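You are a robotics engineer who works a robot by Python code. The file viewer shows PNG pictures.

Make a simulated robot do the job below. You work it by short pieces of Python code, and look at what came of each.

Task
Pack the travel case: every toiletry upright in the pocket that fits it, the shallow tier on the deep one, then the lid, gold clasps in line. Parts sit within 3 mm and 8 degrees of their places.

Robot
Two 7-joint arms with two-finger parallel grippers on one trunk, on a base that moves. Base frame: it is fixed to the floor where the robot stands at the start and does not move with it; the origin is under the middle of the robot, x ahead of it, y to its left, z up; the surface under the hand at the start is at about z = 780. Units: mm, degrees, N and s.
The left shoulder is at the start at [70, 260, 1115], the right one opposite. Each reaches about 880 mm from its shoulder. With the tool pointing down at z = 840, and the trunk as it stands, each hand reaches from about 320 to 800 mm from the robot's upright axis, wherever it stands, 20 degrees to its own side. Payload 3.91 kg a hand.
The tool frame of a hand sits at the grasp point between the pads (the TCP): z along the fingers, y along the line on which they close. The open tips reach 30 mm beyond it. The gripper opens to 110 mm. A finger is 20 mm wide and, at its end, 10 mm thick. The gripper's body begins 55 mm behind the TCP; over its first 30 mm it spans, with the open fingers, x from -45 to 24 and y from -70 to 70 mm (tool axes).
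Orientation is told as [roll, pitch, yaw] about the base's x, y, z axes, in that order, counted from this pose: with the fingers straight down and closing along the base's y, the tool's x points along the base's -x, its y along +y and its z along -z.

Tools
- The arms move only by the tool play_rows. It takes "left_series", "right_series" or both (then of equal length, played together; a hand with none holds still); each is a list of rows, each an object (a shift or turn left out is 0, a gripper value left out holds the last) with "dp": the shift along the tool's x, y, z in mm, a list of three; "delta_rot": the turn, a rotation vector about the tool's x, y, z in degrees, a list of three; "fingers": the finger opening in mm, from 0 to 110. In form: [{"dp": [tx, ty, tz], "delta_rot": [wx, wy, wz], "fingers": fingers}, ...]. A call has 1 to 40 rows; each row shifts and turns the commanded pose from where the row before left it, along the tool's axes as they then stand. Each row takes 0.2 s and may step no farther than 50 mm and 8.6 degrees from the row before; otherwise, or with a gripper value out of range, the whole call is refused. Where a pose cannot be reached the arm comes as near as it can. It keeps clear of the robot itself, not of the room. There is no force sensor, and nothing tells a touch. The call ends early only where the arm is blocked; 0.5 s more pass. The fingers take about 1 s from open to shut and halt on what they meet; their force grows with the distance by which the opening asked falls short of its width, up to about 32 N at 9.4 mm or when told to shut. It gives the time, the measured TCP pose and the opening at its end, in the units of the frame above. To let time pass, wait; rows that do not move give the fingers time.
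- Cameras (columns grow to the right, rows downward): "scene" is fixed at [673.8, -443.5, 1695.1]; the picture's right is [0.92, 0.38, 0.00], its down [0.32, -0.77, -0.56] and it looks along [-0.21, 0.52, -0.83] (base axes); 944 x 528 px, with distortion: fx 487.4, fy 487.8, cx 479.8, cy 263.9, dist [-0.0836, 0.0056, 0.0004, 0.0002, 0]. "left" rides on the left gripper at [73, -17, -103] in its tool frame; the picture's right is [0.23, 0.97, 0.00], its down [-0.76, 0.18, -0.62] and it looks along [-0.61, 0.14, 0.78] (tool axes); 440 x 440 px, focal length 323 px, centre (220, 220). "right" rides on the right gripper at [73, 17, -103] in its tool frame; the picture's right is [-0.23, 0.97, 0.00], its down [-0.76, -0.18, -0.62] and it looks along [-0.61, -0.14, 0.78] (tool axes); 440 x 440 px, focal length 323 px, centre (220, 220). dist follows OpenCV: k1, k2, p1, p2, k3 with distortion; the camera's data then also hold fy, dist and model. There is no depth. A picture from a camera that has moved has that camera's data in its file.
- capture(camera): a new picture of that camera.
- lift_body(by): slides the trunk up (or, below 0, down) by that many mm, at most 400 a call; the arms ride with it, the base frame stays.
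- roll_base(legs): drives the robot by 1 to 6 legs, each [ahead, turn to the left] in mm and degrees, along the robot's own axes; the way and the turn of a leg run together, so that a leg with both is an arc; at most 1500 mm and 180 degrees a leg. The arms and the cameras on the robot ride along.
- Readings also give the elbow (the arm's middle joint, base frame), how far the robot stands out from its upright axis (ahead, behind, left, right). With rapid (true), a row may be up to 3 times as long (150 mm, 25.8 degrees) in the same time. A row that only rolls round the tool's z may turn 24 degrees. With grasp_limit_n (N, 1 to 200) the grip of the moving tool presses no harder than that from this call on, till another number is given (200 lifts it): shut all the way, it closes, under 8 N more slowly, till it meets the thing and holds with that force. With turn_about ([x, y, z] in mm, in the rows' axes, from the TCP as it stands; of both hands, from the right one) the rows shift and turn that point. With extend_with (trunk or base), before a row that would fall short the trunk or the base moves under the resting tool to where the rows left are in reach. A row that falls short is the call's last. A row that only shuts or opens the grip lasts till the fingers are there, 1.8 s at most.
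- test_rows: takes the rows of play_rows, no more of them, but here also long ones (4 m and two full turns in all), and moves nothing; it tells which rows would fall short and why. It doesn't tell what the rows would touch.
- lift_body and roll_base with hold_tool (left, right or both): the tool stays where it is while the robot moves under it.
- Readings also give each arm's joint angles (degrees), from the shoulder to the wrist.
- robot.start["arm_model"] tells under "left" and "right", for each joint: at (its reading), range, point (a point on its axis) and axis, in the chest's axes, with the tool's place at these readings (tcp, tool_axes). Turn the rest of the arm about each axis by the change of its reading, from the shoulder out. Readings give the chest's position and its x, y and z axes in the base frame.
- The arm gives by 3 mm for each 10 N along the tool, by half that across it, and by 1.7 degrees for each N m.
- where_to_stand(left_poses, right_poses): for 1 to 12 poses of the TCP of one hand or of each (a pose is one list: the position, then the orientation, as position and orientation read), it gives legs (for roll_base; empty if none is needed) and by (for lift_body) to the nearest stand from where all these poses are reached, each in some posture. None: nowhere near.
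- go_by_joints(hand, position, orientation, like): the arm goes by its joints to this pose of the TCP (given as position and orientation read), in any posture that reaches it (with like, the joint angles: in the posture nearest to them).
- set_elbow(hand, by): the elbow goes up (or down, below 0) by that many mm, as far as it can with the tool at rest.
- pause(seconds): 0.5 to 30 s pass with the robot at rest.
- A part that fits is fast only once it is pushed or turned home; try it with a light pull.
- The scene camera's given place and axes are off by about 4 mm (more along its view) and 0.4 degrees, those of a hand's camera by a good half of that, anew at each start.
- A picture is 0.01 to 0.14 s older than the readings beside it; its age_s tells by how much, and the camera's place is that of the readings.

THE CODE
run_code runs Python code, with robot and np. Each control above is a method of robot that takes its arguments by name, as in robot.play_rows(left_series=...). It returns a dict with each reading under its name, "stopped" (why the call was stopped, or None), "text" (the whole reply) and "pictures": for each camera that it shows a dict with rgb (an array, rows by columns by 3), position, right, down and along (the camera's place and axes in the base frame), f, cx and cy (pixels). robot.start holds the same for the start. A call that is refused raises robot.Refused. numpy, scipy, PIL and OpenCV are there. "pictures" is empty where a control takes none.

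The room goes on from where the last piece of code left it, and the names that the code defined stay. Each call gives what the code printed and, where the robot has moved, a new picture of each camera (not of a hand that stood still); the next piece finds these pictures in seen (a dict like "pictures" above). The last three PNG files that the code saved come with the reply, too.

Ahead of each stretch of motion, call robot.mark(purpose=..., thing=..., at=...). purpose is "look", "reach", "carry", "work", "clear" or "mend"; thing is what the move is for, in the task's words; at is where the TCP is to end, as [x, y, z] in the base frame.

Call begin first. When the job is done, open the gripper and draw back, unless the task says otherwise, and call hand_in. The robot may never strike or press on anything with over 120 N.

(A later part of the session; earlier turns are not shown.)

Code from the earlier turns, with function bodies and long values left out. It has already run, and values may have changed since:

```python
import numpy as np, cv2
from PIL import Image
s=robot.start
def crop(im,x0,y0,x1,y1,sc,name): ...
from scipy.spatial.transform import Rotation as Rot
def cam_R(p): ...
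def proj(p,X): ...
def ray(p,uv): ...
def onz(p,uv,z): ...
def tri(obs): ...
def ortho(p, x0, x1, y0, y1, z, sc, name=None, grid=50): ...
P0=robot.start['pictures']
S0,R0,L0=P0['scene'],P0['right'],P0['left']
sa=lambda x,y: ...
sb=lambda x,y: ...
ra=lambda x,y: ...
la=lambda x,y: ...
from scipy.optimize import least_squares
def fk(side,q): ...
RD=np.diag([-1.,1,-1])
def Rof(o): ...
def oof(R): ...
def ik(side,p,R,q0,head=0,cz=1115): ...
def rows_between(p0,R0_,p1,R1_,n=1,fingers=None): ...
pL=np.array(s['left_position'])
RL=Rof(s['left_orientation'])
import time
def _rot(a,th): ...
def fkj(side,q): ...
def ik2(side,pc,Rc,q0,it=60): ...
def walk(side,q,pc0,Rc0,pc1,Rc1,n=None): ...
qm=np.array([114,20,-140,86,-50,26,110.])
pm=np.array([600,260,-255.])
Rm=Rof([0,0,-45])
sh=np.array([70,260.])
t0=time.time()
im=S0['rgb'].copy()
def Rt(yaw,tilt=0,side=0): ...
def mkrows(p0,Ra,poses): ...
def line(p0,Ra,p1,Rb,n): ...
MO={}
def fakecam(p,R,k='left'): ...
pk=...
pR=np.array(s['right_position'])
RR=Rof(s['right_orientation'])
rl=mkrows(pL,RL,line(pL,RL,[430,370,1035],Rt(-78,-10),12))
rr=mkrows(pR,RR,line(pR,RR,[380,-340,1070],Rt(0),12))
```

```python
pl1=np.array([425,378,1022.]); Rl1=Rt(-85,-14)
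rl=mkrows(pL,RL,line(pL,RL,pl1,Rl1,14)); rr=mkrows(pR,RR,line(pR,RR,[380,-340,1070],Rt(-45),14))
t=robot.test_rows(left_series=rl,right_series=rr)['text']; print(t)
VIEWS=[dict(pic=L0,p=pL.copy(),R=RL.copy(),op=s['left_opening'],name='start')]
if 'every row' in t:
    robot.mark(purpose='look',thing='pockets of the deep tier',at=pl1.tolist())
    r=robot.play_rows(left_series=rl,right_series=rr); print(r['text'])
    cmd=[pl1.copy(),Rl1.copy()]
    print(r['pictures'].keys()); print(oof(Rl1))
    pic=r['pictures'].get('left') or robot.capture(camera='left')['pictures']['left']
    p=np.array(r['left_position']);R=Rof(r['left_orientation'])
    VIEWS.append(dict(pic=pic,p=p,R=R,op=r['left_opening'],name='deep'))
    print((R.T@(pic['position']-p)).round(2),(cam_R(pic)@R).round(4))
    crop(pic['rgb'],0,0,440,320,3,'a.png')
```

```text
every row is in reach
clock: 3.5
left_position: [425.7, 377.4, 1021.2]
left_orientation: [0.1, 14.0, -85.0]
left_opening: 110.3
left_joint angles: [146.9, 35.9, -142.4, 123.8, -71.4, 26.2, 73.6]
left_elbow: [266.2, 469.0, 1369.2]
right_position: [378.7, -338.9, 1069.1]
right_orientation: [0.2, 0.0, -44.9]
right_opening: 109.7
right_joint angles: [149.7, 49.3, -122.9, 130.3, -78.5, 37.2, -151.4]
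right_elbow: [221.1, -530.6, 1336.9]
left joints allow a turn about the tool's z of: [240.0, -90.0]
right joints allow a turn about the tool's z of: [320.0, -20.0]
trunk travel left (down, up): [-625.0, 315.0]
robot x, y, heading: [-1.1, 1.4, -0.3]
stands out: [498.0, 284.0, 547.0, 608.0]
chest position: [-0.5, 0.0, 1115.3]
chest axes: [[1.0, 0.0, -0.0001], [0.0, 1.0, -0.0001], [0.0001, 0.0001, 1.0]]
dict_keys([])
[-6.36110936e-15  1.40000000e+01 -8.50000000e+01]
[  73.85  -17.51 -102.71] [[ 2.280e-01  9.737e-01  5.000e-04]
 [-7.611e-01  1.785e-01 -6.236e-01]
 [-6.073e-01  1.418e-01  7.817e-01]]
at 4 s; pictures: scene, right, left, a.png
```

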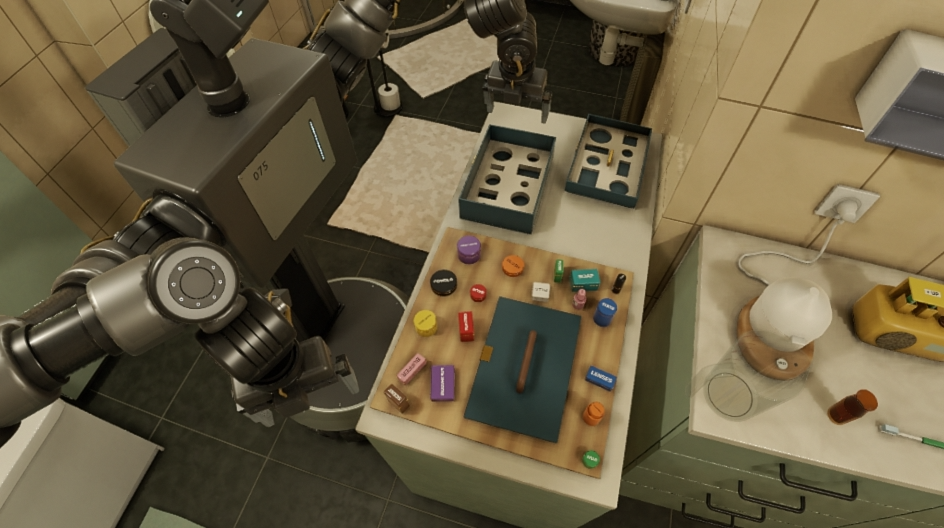

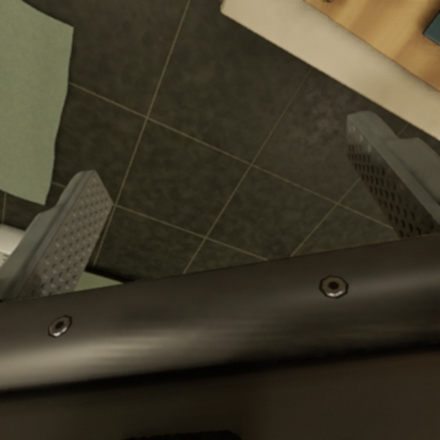

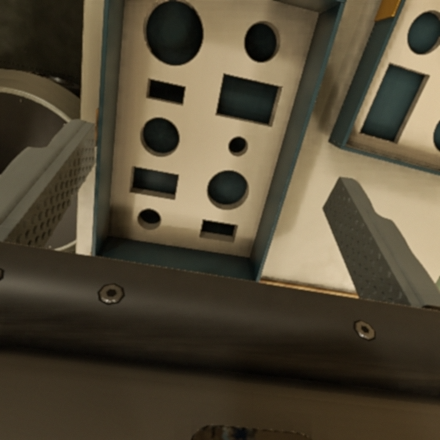

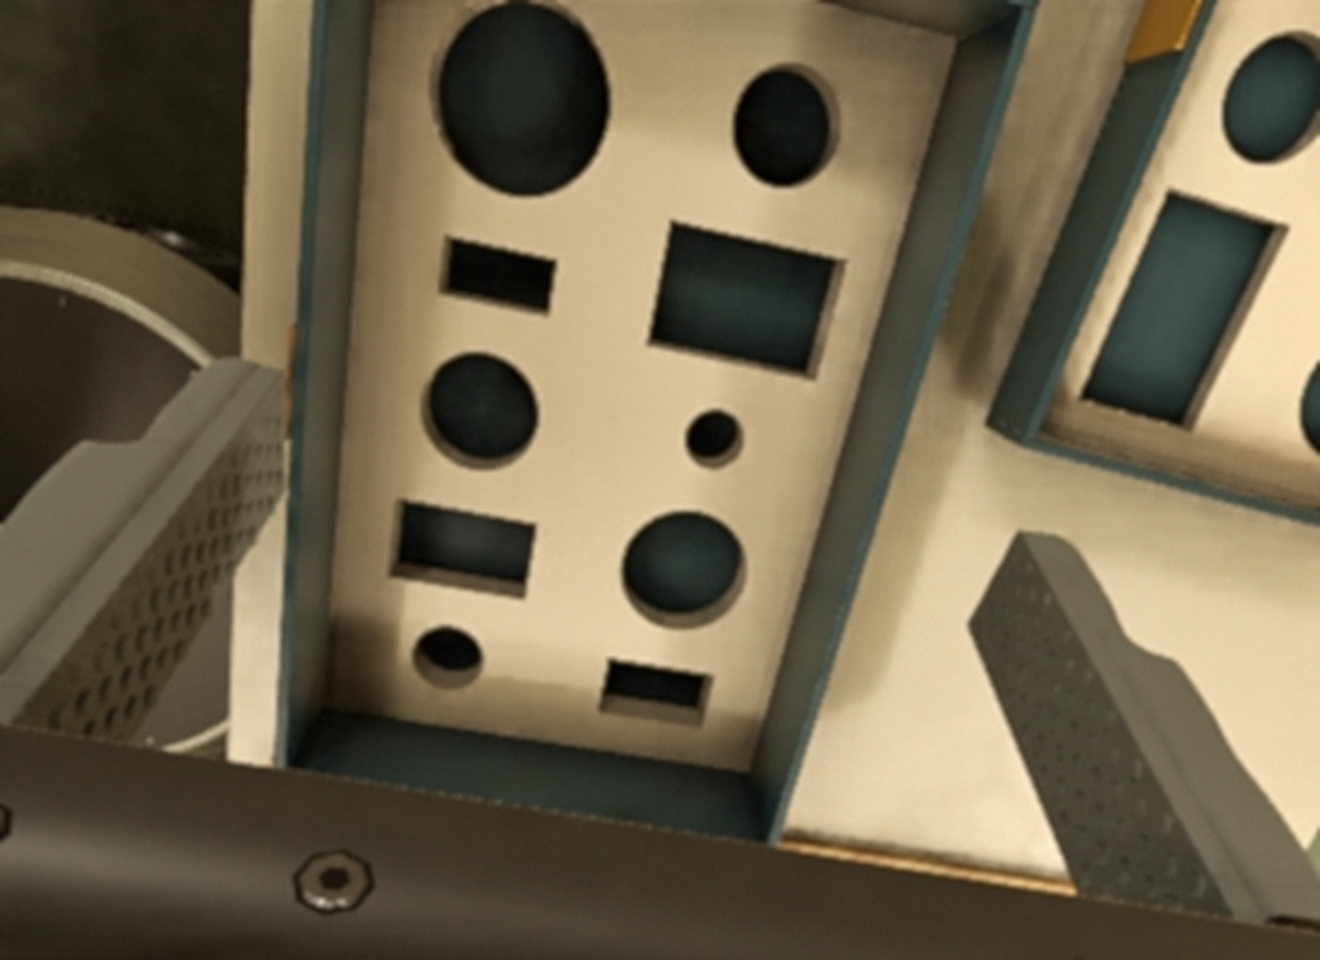

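```python
L1=VIEWS[1]['pic']
l1=lambda x,y:(L1,np.array([x/3,y/3]))
T={'soap c1':[l1(672,220),sb(478,415)],'soap c2':[l1(847,260),sb(612,440)],'soap c3':[l1(814,381),sb(592,503)],'soap c4':[l1(648,343),sb(460,475)],
'd5':[l1(479,411),sb(316,506)],'d6':[l1(714,438),sb(507,534)],'d8':[l1(684,570),sb(481,622)],'d2':[l1(786,124),sb(560,373)],
'top near r':[l1(775,845),sb(560,714)],'top near l':[l1(283,770),sb(117,622)],'top far r':[l1(1030,5),sb(696,256),la(1256,82)],
'ins far r':[l1(955,38),sb(660,335)],
'sh bottom':[l1(988,424),sb(752,573)],'sh top':[l1(1028,444),sb(757,520)],'sh rect':[l1(1289,226),sb(957,455),la(990,378)],'sh rect2':[l1(1168,190),sb(857,432),la(1030,275)],'sh rect3':[l1(1080,399),la(874,245)],'sh rect4':[l1(1193,430),la(839,351)]}
for k,o in T.items():
    X,e=tri(o); print(k,X.round(1),e)
ortho(L1,300,540,200,500,815,4,'a.png')
ortho(L0,530,750,380,680,812,4,'b.png')
```

```text
soap c1 [424.4 425.8 813. ] [array([-1.8,  0.1]), array([ 0.6, -0. ])]
soap c2 [481.  431.9 814.6] [array([-0.8,  0.1]), array([ 0.3, -0.1])]
soap c3 [484.7 394.4 814.2] [array([-0.8,  0.1]), array([ 0.3, -0. ])]
soap c4 [428.8 389.4 813.1] [array([-1.,  0.]), array([0.4, 0. ])]
d5 [380.8 351.7 811.1] [array([-2.4, -0.1]), array([0.9, 0.2])]
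d6 [458.6 366.4 812.4] [array([-1.8,  0.1]), array([ 0.7, -0. ])]
d8 [464.3 318.4 810.7] [array([-1.4,  0. ]), array([ 0.6, -0. ])]
d2 [448.6 460.5 815.8] [array([-1.5,  0.2]), array([ 0.5, -0.1])]
top near r [518.3 245.6 859.1] [array([-1.5,  0. ]), array([ 0.7, -0.1])]
top near l [348.2 226.6 854.7] [array([-3.1,  0.1]), array([1.2, 0.5])]
top far r [491.8 497.1 864.7] [array([1.6, 0.9]), array([0.6, 0.4]), array([ 2.3, -3.4])]
ins far r [483.9 493.1 823.4] [array([-3.8,  1. ]), array([ 1.1, -0.4])]
sh bottom [554.5 397.9 797.7] [array([-0.3,  0. ]), array([ 0.1, -0. ])]
sh top [553.8 397.4 830.3] [array([-2.4,  0.3]), array([ 0.9, -0.3])]
sh rect [617.5 484.2 809.1] [array([0.4, 1.7]), array([0.1, 0.4]), array([ 2. , -0.7])]
sh rect2 [574.3 481.5 808.2] [array([0.6, 1.5]), array([0. , 0.5]), array([ 2. , -0.8])]
sh rect3 [580.4 415.9 802.1] [array([ 0., -0.]), array([-0., -0.])]
sh rect4 [625.8 417.9 800.3] [array([-0.7,  0.3]), array([0.3, 0.4])]
at 4 s; pictures: a.png, b.png
```

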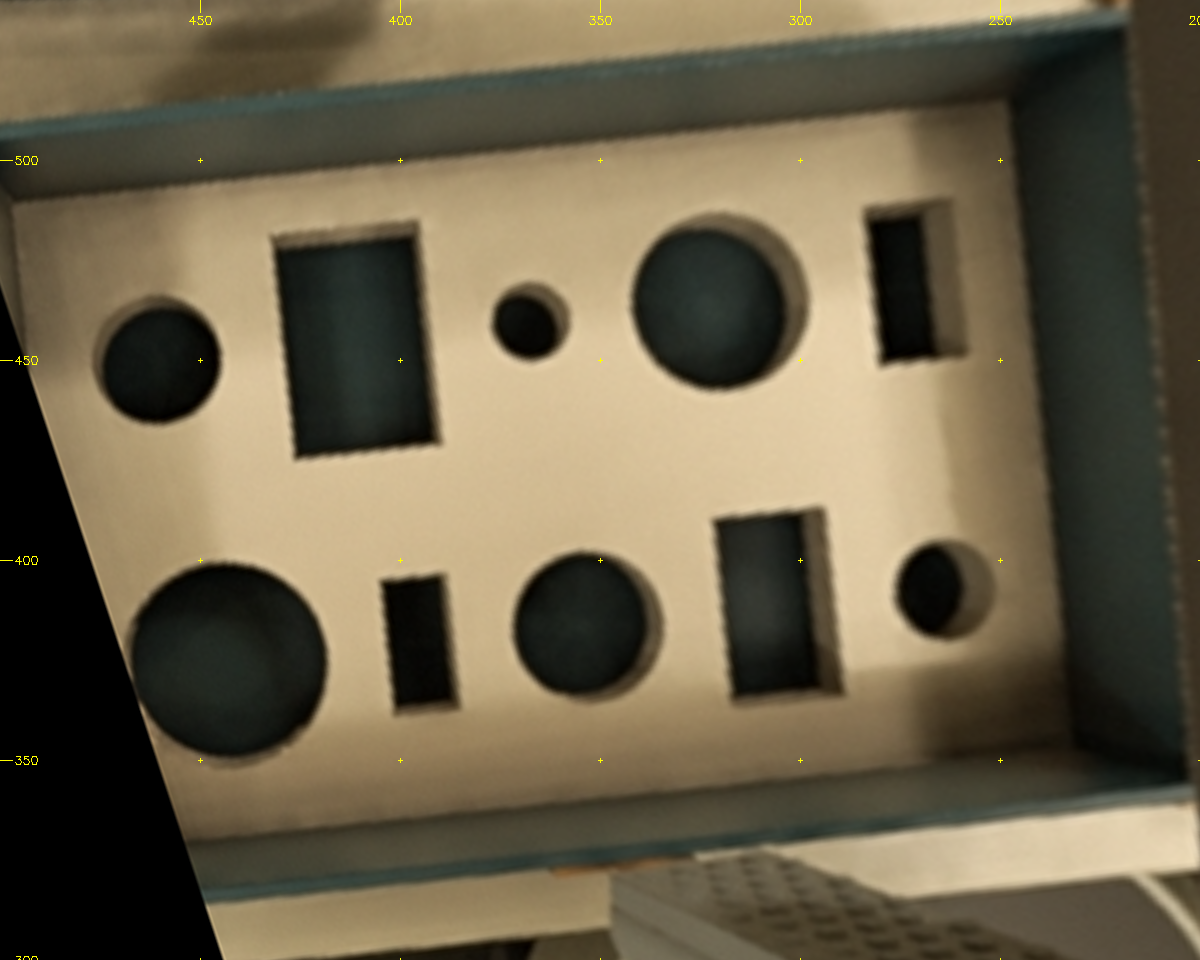

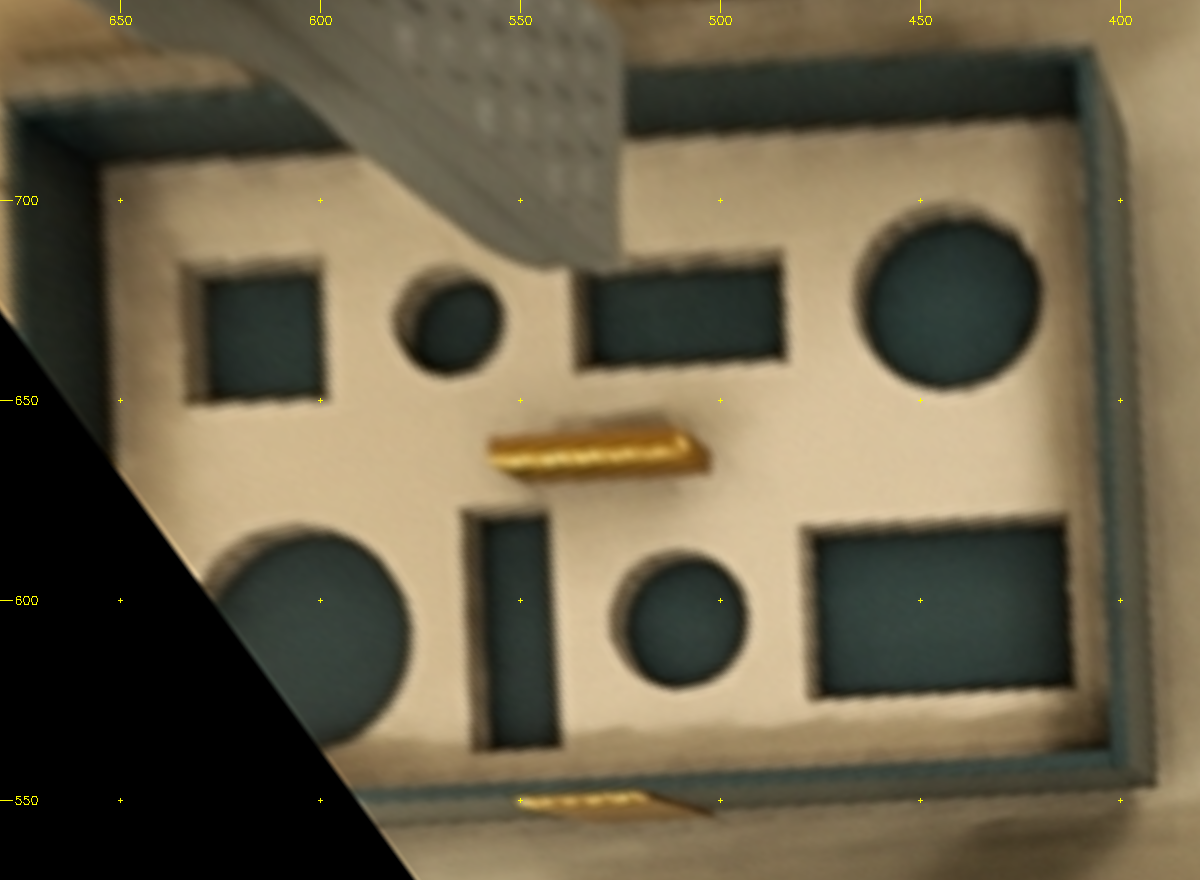

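```python
from scipy.ndimage import map_coordinates, gaussian_filter1d
# nominal mount (mean of data so far)
def mount_stats():
    a=np.array([v['R'].T@(v['pic']['position']-v['p']) for v in VIEWS]); b=Rot.from_matrix([cam_R(v['pic'])@v['R'] for v in VIEWS]).mean().as_matrix()
    return a.mean(0),b
MT,MR=mount_stats(); MT=np.array([73.5,-17.,-103.])
def fuse(v):
    # tool pose from TCP reading and camera reading
    Rc=cam_R(v['pic']).T@MR
    R=Rot.from_matrix([v['R'],Rc]).mean().as_matrix()
    pc=.5*(v['pic']['position']+v['p']+R@MT)
    return pc-R@MT,R
PAR={'cs':np.zeros(6),'cl':np.zeros(6),'cr':np.zeros(6)}
SIG={'cs':np.array([4,4,7,.4,.4,.4]),'cl':np.array([2.3,2.3,3,.25,.25,.25]),'cr':np.array([2.3,2.3,3,.25,.25,.25])}
PRI={k:np.zeros(6) for k in PAR}
CAMS={}
def addcam(name,kind,pic,v=None):
    if kind=='cl':
        p,R=fuse(v); pos=p+R@MT; Rc=MR@R.T
        PAR['v'+name]=np.zeros(6); PRI['v'+name]=np.zeros(6); SIG['v'+name]=np.array([.45,.45,.45,.06,.06,.06])
    else: pos=np.array(pic['position']); Rc=cam_R(pic); p=R=None
    CAMS[name]=dict(kind=kind,pic=pic,pos=pos,Rc=Rc,p=p,R=R,img=pic['rgb'].astype(float),op=v['op'] if v else None)
def getcam(name,PAR):
    c=CAMS[name]; d=PAR[c['kind']]+(PAR['v'+name] if 'v'+name in PAR else 0)
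    Rc=Rot.from_rotvec(np.radians(d[3:])).as_matrix()@c['Rc']; pos=c['pos']+c['Rc'].T@d[:3]
    o={k:c['pic'][k] for k in('f','fy','dist','rgb') if k in c['pic']}
    o.update(position=pos,right=Rc[0],down=Rc[1],along=Rc[2],cx=c['pic']['cx']-.5,cy=c['pic']['cy']-.5,Rc=Rc); return o
_camR=cam_R
def cam_R(p):
    if 'Rc' in p: return p['Rc']
    R=np.array([p['right'],p['down'],p['along']],float); U,_,Vt=np.linalg.svd(R); return U@Vt
addcam('S','cs',S0); addcam('R0','cr',R0); addcam('L0','cl',L0,VIEWS[0]); addcam('L1','cl',L1,VIEWS[1])
def R2(a): a=np.radians(a); return np.array([[np.cos(a),-np.sin(a)],[np.sin(a),np.cos(a)]])
# tiers: cx,cy,yaw,z_ins,z_top ; shared dims
PAR['D']=np.array([419,362,5.5,813,860.]); PAR['Sh']=np.array([633,529,2.3,810,834.]); PAR['dim']=np.array([162,254,170,262.])
def loc(T,xy): return R2(-PAR[T][2])@(np.array(xy)-PAR[T][:2])
PK={'d1':('D',[374,443],[50]),'d2':('D',[450,461],[32]),'d3':('D',[379,395],[34,16.5]),'d4':('D',[455,411],[56,37]),'d5':('D',[383,353],[37]),'d6':('D',[459,367],[20]),'d7':('D',[388,305],[46,28]),'d8':('D',[464,320],[44]),'d9':('D',[392,263],[25]),'d10':('D',[469,271],[40,22]),
's1':('Sh',[590,606],[57]),'s2':('Sh',[667,617],[36,36]),'s3':('Sh',[592,552],[60,22]),'s4':('Sh',[670,568],[28]),'s5':('Sh',[595,510],[34]),'s6':('Sh',[672,510],[27,53]),'s7':('Sh',[598,446],[44,67]),'s8':('Sh',[676,443],[47])}
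for k,(T,xy,d) in PK.items(): PAR[k]=np.r_[loc(T,xy),d].astype(float)
def shape(d,t):
    # t in [0,1): points and outward normals of circle / rectangle
    if len(d)==1:
        n=np.c_[np.cos(2*np.pi*t),np.sin(2*np.pi*t)]; return n*d[0]/2,n
    e=(t*4).astype(int)%4; u=(t*4)%1*2-1
    n=np.array([[1,0],[0,1],[-1,0],[0,-1.]])[e]; tg=np.c_[-n[:,1],n[:,0]]
    return (n+tg*u[:,None])*np.array(d)/2,n
def feat(f,t,P):
    if f in PK:
        T=P[PK[f][0]]; xy,n=shape(P[f][2:],t); xy=xy+P[f][:2]; z=T[3]
    else:
        Tn,w=f.split(':'); T=P[Tn]
        if w=='ins': xy,n=shape(P['dim'][:2],t); n=-n; z=T[3]
        elif w=='top': xy,n=shape(P['dim'][2:],t); z=T[4]
    Q=R2(T[2]); return np.c_[xy@Q.T+T[:2],np.full(len(t),z)],np.c_[n@Q.T,np.zeros(len(t))]
def tsamp(isrect,n):
    if not isrect: return (np.arange(n)+.5)/n
    m=n//4; return np.concatenate([(e+np.linspace(.15,.85,m))/4 for e in range(4)])
def fingermask(c,uv,pad=4):
    if c['kind']!='cl': return np.ones(len(uv),bool)
    m=np.zeros((440,440),np.uint8); cam=fakecam([0,0,0],np.eye(3))
    for sgn in(1,-1):
        h=c['op']/2
        for z0,z1,th,w in((-5,31,14,11),(-55,0,26,13)):
            pts=[[x,sgn*(h+y),z] for x in(-w,w) for y in(0,th) for z in(z0,z1)]
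            cv2.fillConvexPoly(m,cv2.convexHull(proj(cam,pts).astype(np.int32)),1)
    cv2.fillConvexPoly(m,np.array([[0,240],[440,311],[440,440],[0,440]]),1)
    m=cv2.dilate(m,np.ones((2*pad+1,2*pad+1),np.uint8)); u=np.clip(np.round(uv).astype(int),0,439)
    return m[u[:,1],u[:,0]]==0
def visible_in(T,cam,X,m=2):
    # ray from X to the camera must leave through the tier's mouth
    o=cam['position']; k=(T[4]-X[:,2])/(o[2]-X[:,2]); Y=(X+(o-X)*k[:,None])[:,:2]
    l=(Y-T[:2])@R2(T[2]); return (abs(l)<PAR['dim'][:2]/2-m).all(1)
def findedge(img,uv,n,w,mode):
    ss=np.arange(w,-w-.01,-.25); tg=np.c_[-n[:,1],n[:,0]]; prof=0
    for o in(-.8,0,.8):
        Q=uv[:,None]+tg[:,None]*o+n[:,None]*ss[None,:,None]
        prof=prof+np.stack([map_coordinates(img[...,c],[Q[...,1],Q[...,0]],order=1,mode='nearest') for c in range(3)],-1)/3
    g=gaussian_filter1d(prof,2,axis=1,order=1,mode='nearest')*4
    g=-g.mean(-1) if mode=='fall' else np.linalg.norm(g,axis=-1)/1.7
    out=np.full(len(uv),np.nan); st=np.zeros(len(uv))
    for i,a in enumerate(g):
        pk=np.where((a[1:-1]>a[:-2])&(a[1:-1]>=a[2:])&(a[1:-1]>max(5,.35*a.max())))[0]+1
        if len(pk):
            j=pk[0] if mode=='fall' else pk[np.argmin(abs(ss[pk]))]
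            out[i]=ss[j]-.25*.5*(a[j-1]-a[j+1])/(a[j-1]-2*a[j]+a[j+1]); st[i]=a[j]
    return out,st
def measure(cn,f,w,n=24):
    c=CAMS[cn]; cam=getcam(cn,PAR)
    t=tsamp(not(f in PK and len(PAR[f])==3),n if f in PK else 64); X,N=feat(f,t,PAR)
    ok=((X-cam['position'])@cam['along'])>30
    uv=proj(cam,X); tg=proj(cam,X+np.c_[-N[:,1],N[:,0],N[:,2]]*.5)-uv; nn=np.c_[tg[:,1],-tg[:,0]]; nn/=np.linalg.norm(nn,axis=1,keepdims=True)
    nn*=np.sign(((proj(cam,X+N*.5)-uv)*nn).sum(1))[:,None]
    H,W=c['img'].shape[:2]; ok&=(uv[:,0]>w)&(uv[:,0]<W-w-1)&(uv[:,1]>w)&(uv[:,1]<H-w-1)&fingermask(c,uv)
    Tn=PK[f][0] if f in PK else f.split(':')[0]
    if not f.endswith('top'): ok&=visible_in(PAR[Tn],cam,X,3)
    else: ok&=((cam['position']-X)*N).sum(1)<-10   # silhouette edges only
    if not ok.any(): return None
    d,st=findedge(c['img'],uv[ok],nn[ok],w,'fall'); g=~np.isnan(d)
    if g.sum()<3: return None
    return dict(cam=cn,f=f,t=t[ok][g],m=(uv[ok]+nn[ok]*d[:,None])[g],n=nn[ok][g])
PTS=[]
def solve(obs,free,pts=PTS,verbose=True):
    idx=np.cumsum([0]+[len(PAR[k]) for k in free]); x0=np.concatenate([PAR[k] for k in free])
    def unpack(x):
        P=dict(PAR); P.update({k:x[idx[i]:idx[i+1]] for i,k in enumerate(free)}); return P
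    def ores(o,P,cams): return ((proj(cams[o['cam']],feat(o['f'],o['t'],P)[0])-o['m'])*o['n']).sum(1)
    def parts(x):
        P=unpack(x); cams={n:getcam(n,P) for n in CAMS}
        r=[ores(o,P,cams)/.7 for o in obs]
        for nm,ob in pts: r.append(np.concatenate([proj(cams[cn],P[nm])[0]-uv for cn,uv in ob])/.7)
        return P,r
    def fun(x):
        P,r=parts(x); r=np.concatenate(r); r=np.sign(r)*np.sqrt(np.log1p(r*r))
        return np.concatenate([r]+[(P[k]-PRI[k])/SIG[k] for k in free if k in SIG]+[(x-x0)*.01])
    x=least_squares(fun,x0,max_nfev=8,method='trf',x_scale='jac').x
    P,r=parts(x); PAR.update(P)
    if verbose:
        for cn in CAMS:
            a=[r[i]*.7 for i,o in enumerate(obs) if o['cam']==cn]
            if a: a=np.concatenate(a); print(cn,len(a),'med %.2f rms %.2f'%(np.median(abs(a)),a.std()),end='; ')
        print()
def draw(cn,name,box=None,sc=3,feats=None):
    cam=getcam(cn,PAR); im=cam['rgb']; x0,y0,x1,y1=box or (0,0,440,320)
    o=np.array(Image.fromarray(im[y0:y1,x0:x1]).resize(((x1-x0)*sc,(y1-y0)*sc),Image.BICUBIC))
    for f in feats or list(PK)+['D:ins','D:top','Sh:ins','Sh:top']:
        X=feat(f,np.arange(48 if f in PK else 200)/(48 if f in PK else 200),PAR)[0]
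        for u in (proj(cam,X)-[x0,y0]+.5)*sc-.5:
            if abs(u).max()<5000: cv2.circle(o,(int(round(u[0])),int(round(u[1]))),1,(255,0,0),-1)
    Image.fromarray(o).save(name)
FE=list(PK)+['D:ins','D:top','Sh:ins','Sh:top']
t0=time.time()
for w in(4,3,2.5):
    OBS=[o for cn in('S','L0','L1') for f in FE if (o:=measure(cn,f,w))]
    solve(OBS,['cs','cl','vL0','vL1','D','Sh','dim']+list(PK))
print(time.time()-t0)
for k in ['cs','cl','vL0','vL1','D','Sh','dim']+list(PK): print(k,PAR[k].round(2))
draw('L1','a.png');draw('L0','b.png',(220,0,440,240),5);draw('S','c.png',(440,95,680,245),6)
```

```text
S 497 med 0.13 rms 0.52; L0 191 med 0.11 rms 0.93; L1 360 med 0.12 rms 2.07; 
S 491 med 0.11 rms 0.28; L0 199 med 0.08 rms 0.27; L1 345 med 0.07 rms 0.24; 
S 491 med 0.11 rms 0.27; L0 199 med 0.08 rms 0.26; L1 345 med 0.07 rms 0.21; 
12.083232879638672
cs [ 0.57  0.53 -2.81  0.26  0.   -0.45]
cl [ 0.15  0.61  0.86 -0.07  0.    0.1 ]
vL0 [ 0.04 -0.06  0.13 -0.01 -0.    0.01]
vL1 [-0.04  0.08 -0.11  0.01  0.   -0.01]
D [422.64 361.27   6.02 804.1  852.24]
Sh [638.88 533.12   3.13 798.19 820.08]
dim [168.25 258.42 176.77 266.71]
d1 [-40.14  86.62  52.79]
d2 [40.05 96.16 33.02]
d3 [-40.21  36.    35.14  16.92]
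d4 [40.11 44.21 58.21 37.9 ]
d5 [-40.13  -7.75  38.81]
d6 [40.   -1.2  19.79]
d7 [-40.15 -57.21  49.05  29.11]
d8 [ 40.03 -50.43  45.79]
d9 [ -40.06 -100.49   25.74]
d10 [  51.54 -106.41   42.19   33.53]
s1 [-40.14  84.93  58.92]
s2 [39.81 92.09 36.83 36.76]
s3 [-40.62  29.88  62.29  23.13]
s4 [39.75 41.73 28.25]
s5 [-40.29 -13.71  35.88]
s6 [ 39.51 -17.59  28.76  55.3 ]
s7 [-40.37 -80.25  45.21  68.8 ]
s8 [ 39.24 -87.19  48.31]
at 4 s; pictures: a.png, b.png, c.png
```

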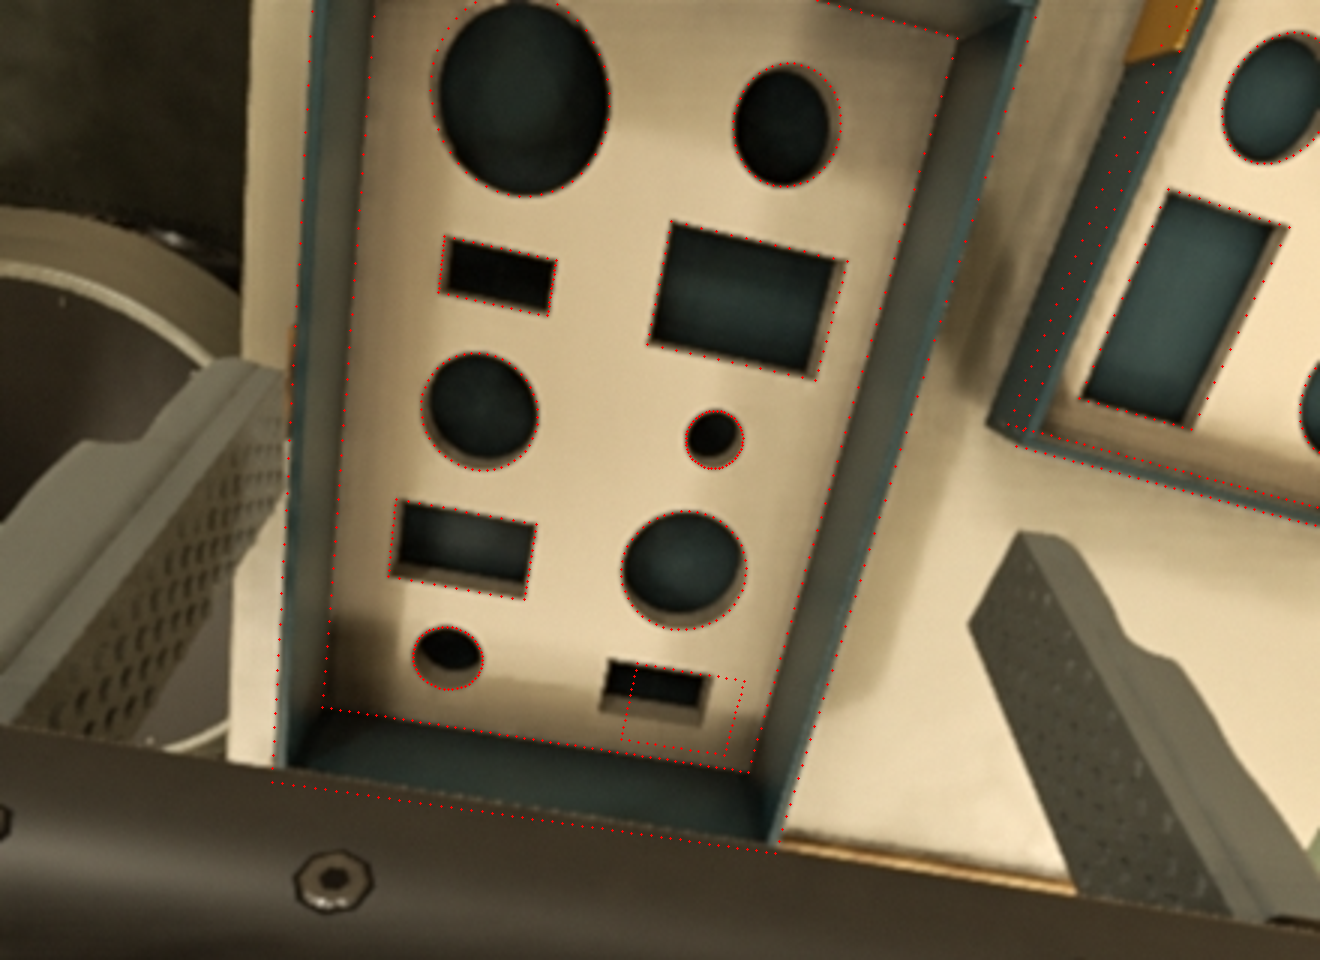

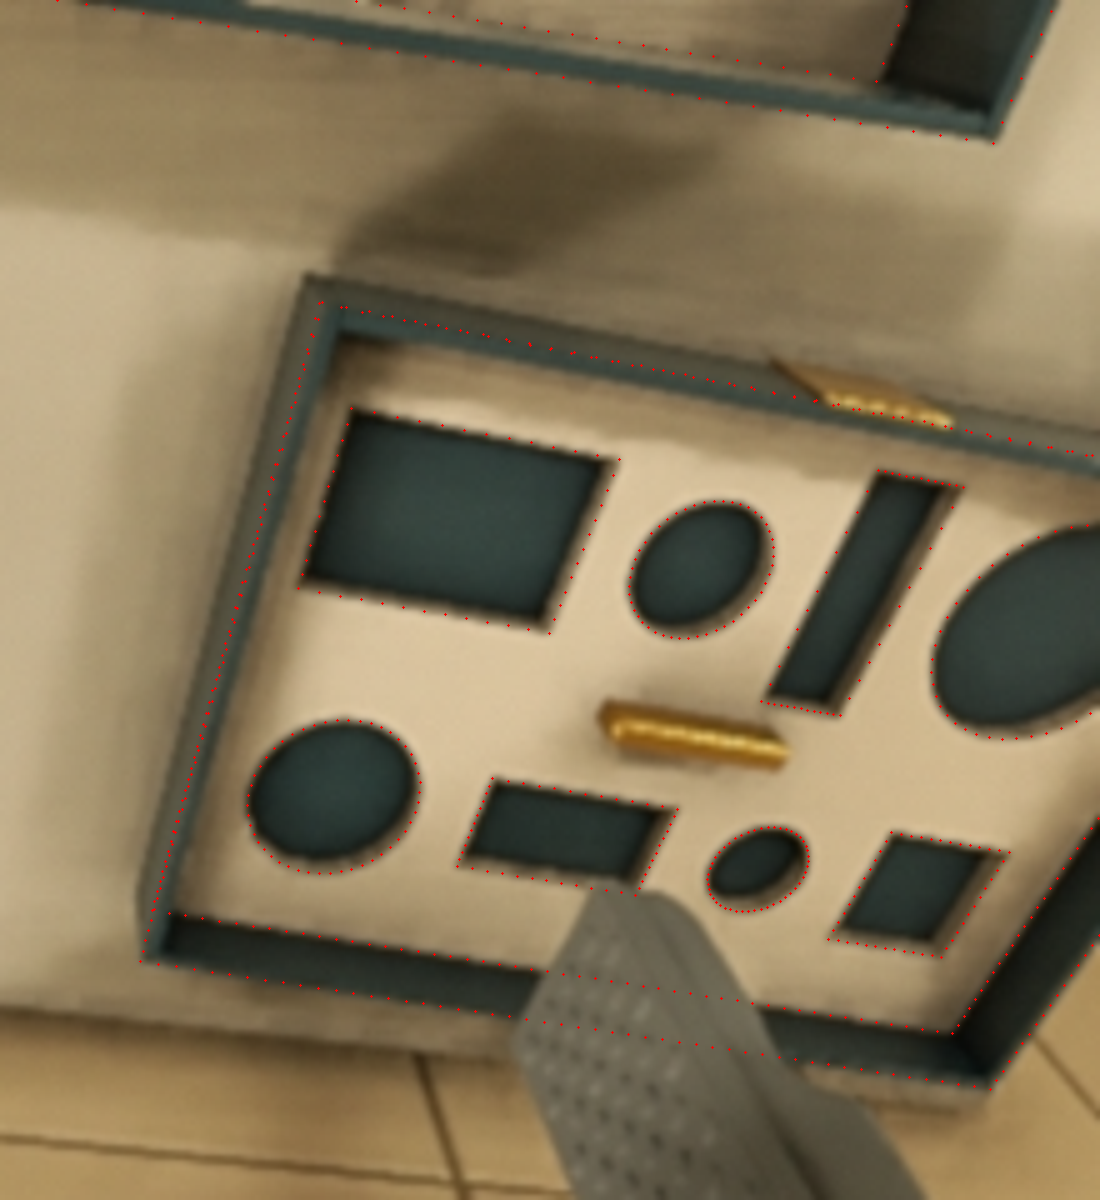

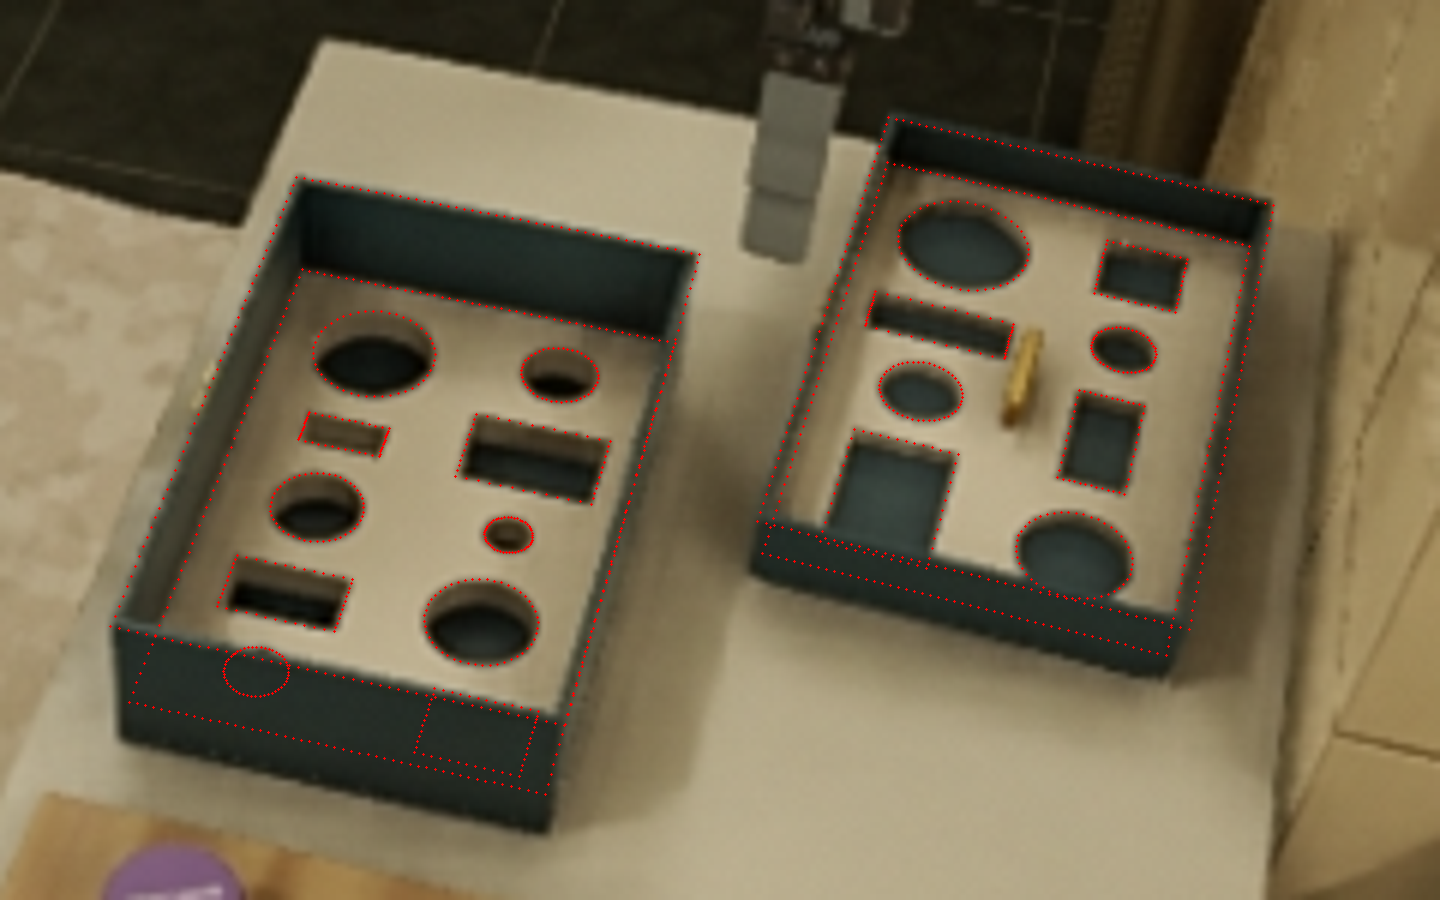

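```python
PAR['d10']=np.array([40,-98.5,41.5,23.])
for w in(3,2.5):
    OBS=[o for cn in('S','L0','L1') for f in FE if (o:=measure(cn,f,w))]
    solve(OBS,['cs','cl','vL0','vL1','D','Sh','dim']+list(PK))
for k in ['cs','cl','D','Sh','dim','d10']: print(k,PAR[k].round(2))
sa=lambda x,y:('S',np.array([360+x/4-.5,220+y/4-.5]))
sb=lambda x,y:('S',np.array([440+x/6-.5,95+y/6-.5]))
h3=lambda c:(lambda x,y:(c,np.array([x/3-.5,y/3-.5])))
ra,la,l1=h3('R0'),h3('L0'),h3('L1')
def tr(*o):
    X,e=tri([(getcam(c,PAR),uv) for c,uv in o]); return X.round(1),[a.tolist() for a in e]
for k,o in {'board nr':[ra(214,262),sa(42,750)],'board fl':[la(371,527),sa(1095,210)],'lid c':[ra(491,633),sa(416,790)],'lid clasp':[ra(774,567),sa(507,535)],'sh bottom':[l1(988,424),sb(752,573)],
'wax':[ra(751,241),sa(260,402)],'powder':[ra(1076,118),sa(334,243)],'buffer':[ra(492,341),sa(205,590)],'eye':[ra(543,497),sa(331,645)],
'plast':[ra(850,465),sa(423,408)],'scent':[ra(296,433),sa(139,695)],'soap':[la(178,335),sa(903,225)],'floss':[la(150,186),sa(798,182)]}.items(): print(k,*tr(*o))
S1=robot.capture(camera='scene')['pictures']['scene']
avg=np.mean([robot.capture(camera='scene')['pictures']['scene']['rgb'] for i in range(4)]+[S1['rgb']],0).round().astype(np.uint8)
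CAMS['S']['pic']=dict(S0,rgb=avg); CAMS['S']['img']=avg.astype(float)
crop(avg,520,250,640,335,11,'a.png'); crop(avg,405,228,535,350,9,'b.png'); crop(avg,560,355,640,480,8,'c.png')
```

```text
S 492 med 0.11 rms 0.31; L0 199 med 0.08 rms 0.27; L1 363 med 0.07 rms 0.24; 
S 491 med 0.11 rms 0.27; L0 199 med 0.08 rms 0.26; L1 364 med 0.07 rms 0.21; 
cs [ 0.57  0.53 -2.82  0.26  0.   -0.45]
cl [ 0.15  0.62  0.86 -0.07  0.    0.1 ]
D [422.64 361.27   6.02 804.1  852.24]
Sh [638.88 533.12   3.13 798.19 820.08]
dim [168.25 258.43 176.77 266.71]
d10 [  40.07 -101.23   41.1    22.86]
board nr [ 371.2 -266.   781.7] [[1.6, 1.0], [-0.9, 0.2]]
board fl [771.  222.1 784.8] [[0.1, 0.2], [-0.2, 0.1]]
lid c [ 547.3 -218.4  796.8] [[0.0, 0.0], [-0.0, 0.0]]
lid clasp [539.8 -85.  798.2] [[-0.3, -0.1], [0.2, -0.1]]
sh bottom [559.5 396.8 788. ] [[0.2, -0.0], [-0.1, 0.0]]
wax [399.1 -71.5 813.2] [[0.2, 0.1], [-0.1, 0.1]]
powder [389.8  38.7 796.4] [[-0.7, -0.1], [0.2, -0.2]]
buffer [ 415.  -169.9  803.9] [[0.6, 0.3], [-0.3, 0.2]]
eye [ 482.6 -171.6  801.7] [[0.6, 0.3], [-0.4, 0.2]]
plast [480.9 -50.1 829.2] [[-0.4, -0.1], [0.2, -0.2]]
scent [ 419.5 -238.2  840.2] [[1.4, 0.7], [-0.8, 0.3]]
soap [673.9 148.6 820.3] [[-0.1, -0.3], [0.2, -0.0]]
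floss [614.7 147.  830.6] [[-0.2, -0.6], [0.3, -0.0]]
at 4 s; pictures: a.png, b.png, c.png
```

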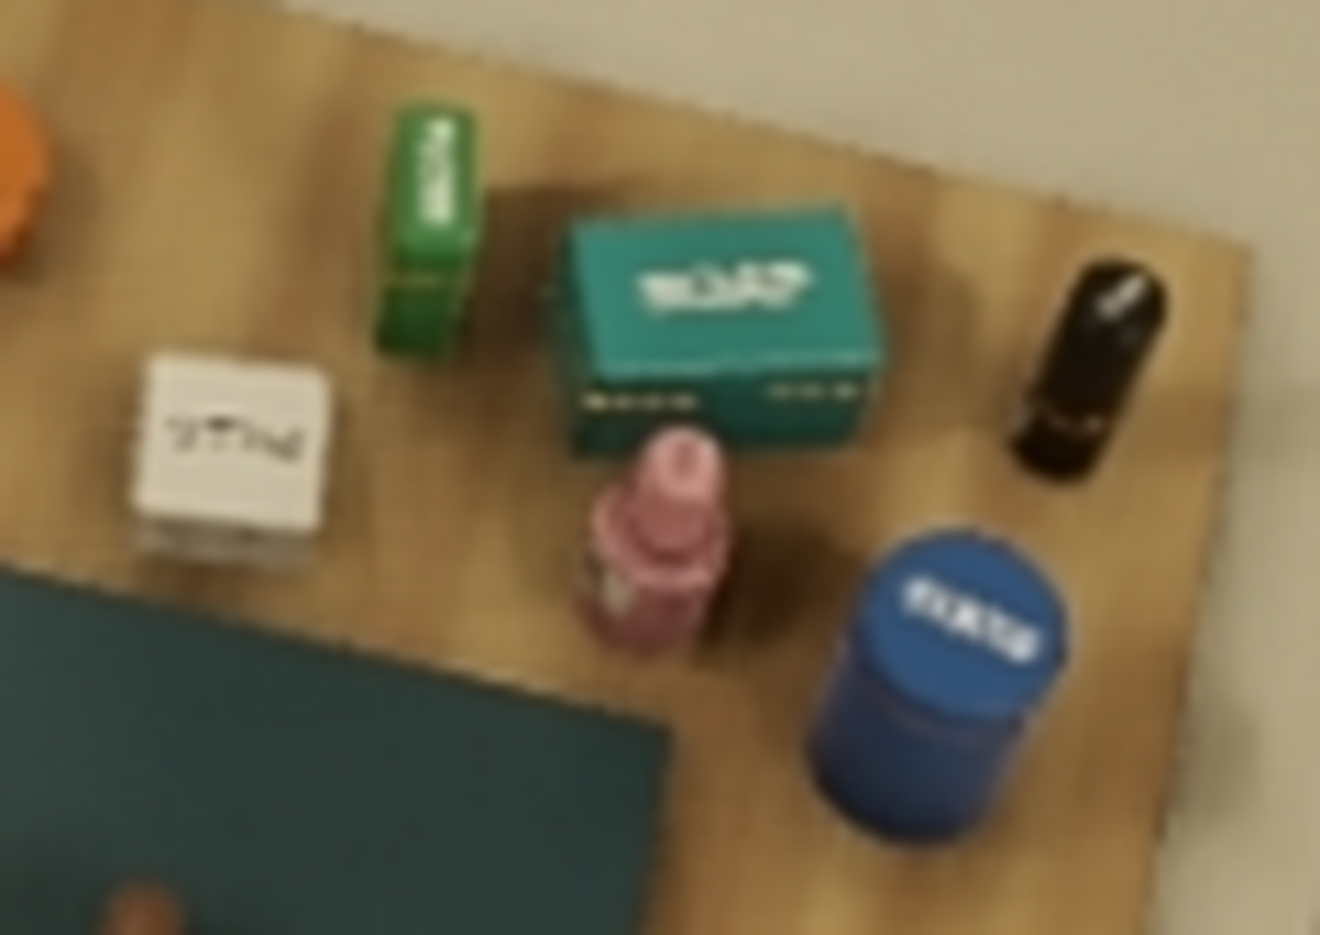

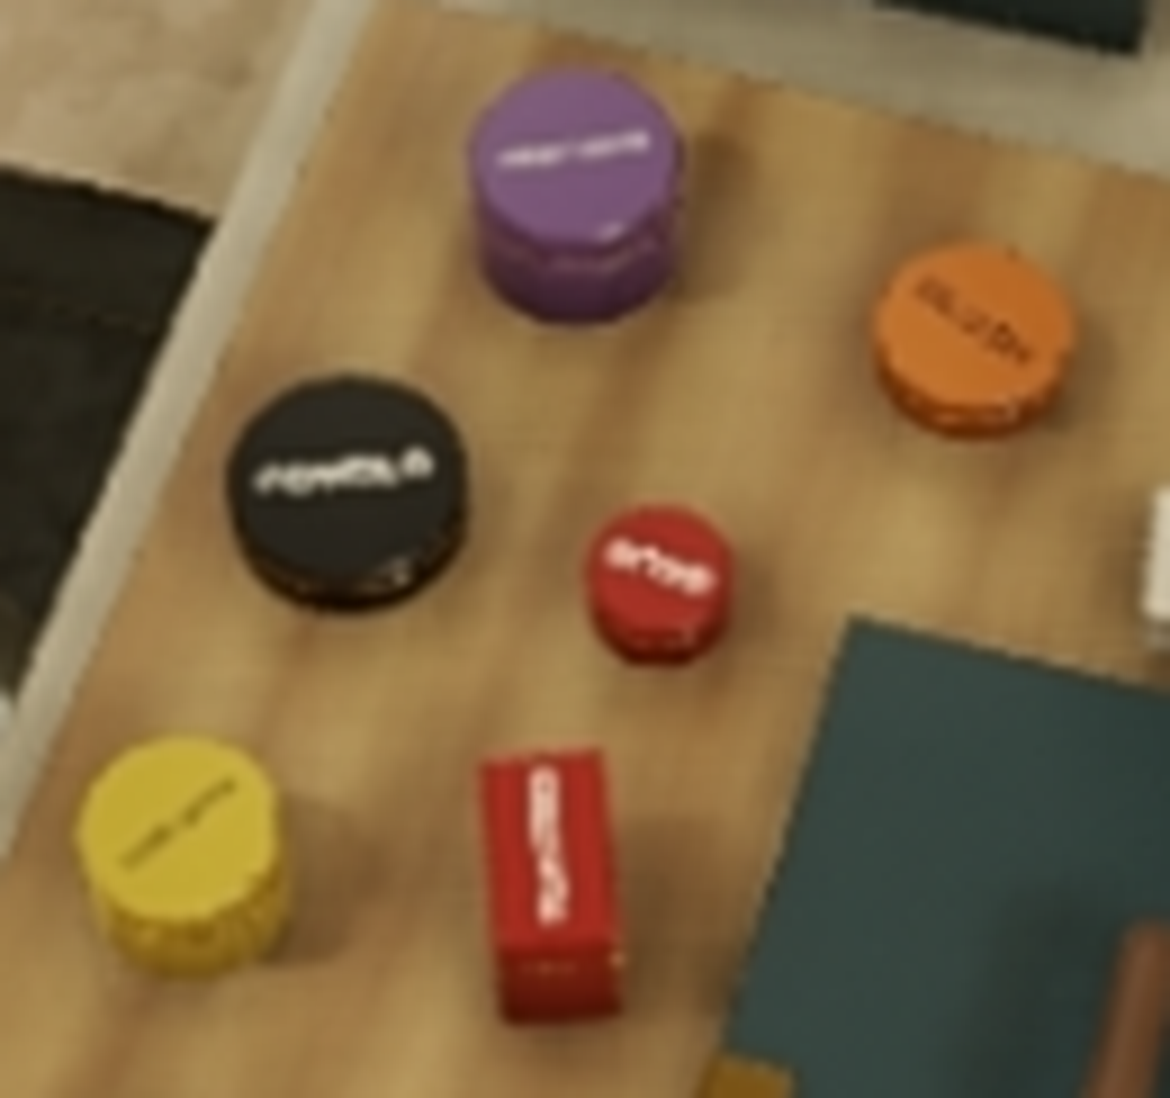

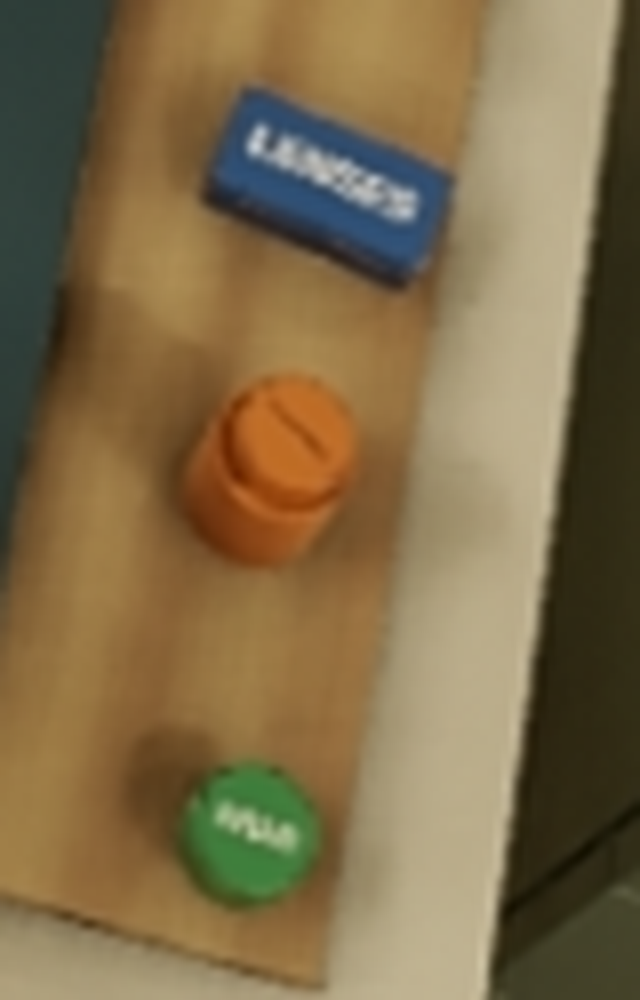

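```python
PAR['zb']=np.array([784.]); PRI['zb']=np.array([784.]); SIG['zb']=np.array([2.])
SC=getcam('S',PAR)
ini={'cream':(436,101,38,(48,48)),'blush':(612,176,16,(44,44)),'floss':(798,182,46,(75+25,31,14)),'soap':(903,225,36,(27,54,34)),'lip':(1046,228,58,(16,16)),'powder':(334,243,14,(55,55)),'balm':(474,285,17,(32,32)),'pills':(724,278,22,(15,33,33)),'polish':(888,290,60,(28,16)),'blue':(990,345,54,(35,35)),'wax':(260,402,31,(42,42)),'plast':(423,408,46,(118,45,25)),'buffer':(205,590,20,(77,58,19)),'eye':(331,645,17,(115,65,41)),'scent':(139,695,56,(-22,37,19)),'lens':(966,625,20,(-2,51,25)),'orange':(946,757,42,(35,29)),'green':(927,953,16,(26,26))}
ITEMS=list(ini)
for k,(u,v,h,d) in ini.items():
    xy=onz(SC,sa(u,v)[1],784+h)[0][:2]; PAR[k]=np.r_[xy,h,d].astype(float)
_feat0=feat
def ifeat(par,t,zb):
    zf=t[:,1]
    if len(par)==5:
        n=np.c_[np.cos(2*np.pi*t[:,0]),np.sin(2*np.pi*t[:,0])]; xy=n*np.where(zf>.99,par[4],par[3])[:,None]/2
    else:
        xy,n=shape(par[4:6],t[:,0]); Q=R2(par[3]); xy=xy@Q.T; n=n@Q.T
    return np.c_[xy+par[:2],zb+zf*par[2]],np.c_[n,np.zeros(len(t))]
def feat(f,t,P):
    if f in ITEMS: return ifeat(P[f],t,P['zb'][0])
    return _feat0(f,t,P)
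def isamples(par,cam,zb):
    rect=len(par)==6; tt=tsamp(rect,32); top=np.c_[tt,np.ones(len(tt))]; bot=np.c_[tt,np.zeros(len(tt))]
    X,N=ifeat(par,bot,zb); v=cam['position']-X; fac=(v*N).sum(1)/np.linalg.norm(v,axis=1)
    bot=bot[fac>.08]
    T=[top,bot]; 
    tg=[np.c_[-a[:,1],a[:,0],a[:,2]] for a in(ifeat(par,top,zb)[1],ifeat(par,bot,zb)[1])]
    zs=np.linspace(.15,.85 if(rect or abs(par[3]-par[4])<3) else .5,6)
    if rect:
        f4=fac.reshape(4,-1).mean(1)>0; sil=[(e+1)/4-1e-6 for e in range(4) if f4[e]!=f4[(e+1)%4]]
    else:
        d=cam['position'][:2]-par[:2]; D=np.linalg.norm(d); a=np.arctan2(d[1],d[0])
        sil=[((a+sg*np.arccos(par[3]/2/D))/2/np.pi)%1 for sg in(1,-1)] if D>par[3] else []
    for x in sil: T.append(np.c_[np.full(len(zs),x),zs]); tg.append(np.tile([0,0,1.],(len(zs),1)))
    return np.vstack(T),np.vstack(tg)
def findedge2(img,uv,n,w):
    ss=np.arange(w+.5,-w-.51,-.25); tg=np.c_[-n[:,1],n[:,0]]; prof=0
    for o in(-.8,0,.8):
        Q=uv[:,None]+tg[:,None]*o+n[:,None]*ss[None,:,None]
        prof=prof+np.stack([map_coordinates(img[...,c],[Q[...,1],Q[...,0]],order=1,mode='nearest') for c in range(3)],-1)/3
    g=np.linalg.norm(gaussian_filter1d(prof,2,axis=1,order=1,mode='nearest')*4,axis=-1)
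    out=np.full(len(uv),np.nan)
    for i,a in enumerate(g):
        pk=np.where((a[1:-1]>a[:-2])&(a[1:-1]>=a[2:])&(a[1:-1]>9))[0]+1
        if len(pk):
            j=pk[np.argmax(a[pk]*np.exp(-.5*(ss[pk]/(w*.7))**2))]
            out[i]=ss[j]-.25*.5*(a[j-1]-a[j+1])/(a[j-1]-2*a[j]+a[j+1])
    return out
def imeasure(cn,k,w):
    c=CAMS[cn]; cam=getcam(cn,PAR); t,tg=isamples(PAR[k],cam,PAR['zb'][0]); X,_=feat(k,t,PAR)
    uv=proj(cam,X); g=proj(cam,X+tg*.5)-uv; nn=np.c_[g[:,1],-g[:,0]]; nn/=np.linalg.norm(nn,axis=1,keepdims=True)
    H,W=c['img'].shape[:2]; ok=(((X-cam['position'])@cam['along'])>30)&(uv[:,0]>w)&(uv[:,0]<W-w-1)&(uv[:,1]>w)&(uv[:,1]<H-w-1)&fingermask(c,uv)
    if c['kind']=='cr': ok&=(uv[:,1]<235)&~((uv[:,0]>343)&(uv[:,1]>108))
    if ok.sum()<8: return None
    d=findedge2(c['img'],uv[ok],nn[ok],w); g=~np.isnan(d)
    if g.sum()<6: return None
    return dict(cam=cn,f=k,t=t[ok][g],m=(uv[ok]+nn[ok]*d[:,None])[g],n=nn[ok][g])
def idraw(cn,name,box,sc,items=None):
    cam=getcam(cn,PAR); im=cam['rgb']; x0,y0,x1,y1=box
    o=np.array(Image.fromarray(im[y0:y1,x0:x1]).resize(((x1-x0)*sc,(y1-y0)*sc),Image.BICUBIC))
    for k in items or ITEMS:
        X=feat(k,isamples(PAR[k],cam,PAR['zb'][0])[0],PAR)[0]
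        for u in (proj(cam,X)-[x0,y0]+.5)*sc-.5:
            if abs(u).max()<5000: cv2.circle(o,(int(round(u[0])),int(round(u[1]))),1,(0,255,255),-1)
    Image.fromarray(o).save(name)
for k in ITEMS:
    PRI[k]=PAR[k].copy(); SIG[k]=np.array([10,10,6,4,4.]) if len(PAR[k])==5 else np.array([10,10,6,15,4,4.])
t0=time.time()
for w in(2.5,2,1.5):
    for k in ITEMS:
        ob=[o for cn in('S',) if (o:=imeasure(cn,k,w))]; solve(ob,[k],verbose=False)
for k in ITEMS: print(k,PAR[k].round(1))
print(time.time()-t0)
idraw('S','a.png',(375,228,640,480),5); idraw('R0','b.png',(60,0,440,240),3); idraw('L0','c.png',(0,0,140,190),5)
```

```text
cream [411.3 128.3  39.7  49.7  51.3]
blush [516.5 131.   18.9  44.5  47. ]
floss [617.1 147.1  49.8 101.   28.3  12.2]
soap [674.3 151.1  31.3  24.9  56.   35.4]
lip [745.1 162.2  57.   17.4  15.5]
powder [391.3  35.3  12.7  57.4  60.9]
balm [470.6  39.3  17.6  34.5  34.5]
pills [594.   92.4  16.5  12.7  35.3  35.7]
polish [677.1  96.9  53.4  25.1  14.5]
blue [734.1  82.1  55.7  35.6  37.7]
wax [400.2 -73.3  35.5  42.7  44.8]
plast [480.6 -49.6  42.4 116.5  46.5  27.4]
buffer [ 414.9 -167.7   17.8   73.5   58.1   20.7]
eye [ 483.5 -171.3   15.9  113.6   67.7   42.6]
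scent [ 420.7 -237.9   54.1  -19.9   38.8   21.2]
lens [763.  -49.6  17.4  -5.   53.8  26.6]
orange [ 767.7 -125.9   51.3   33.5   26.4]
green [ 786.  -204.    20.    27.6   28.2]
0.7827777862548828
at 4 s; pictures: a.png, b.png, c.png
```

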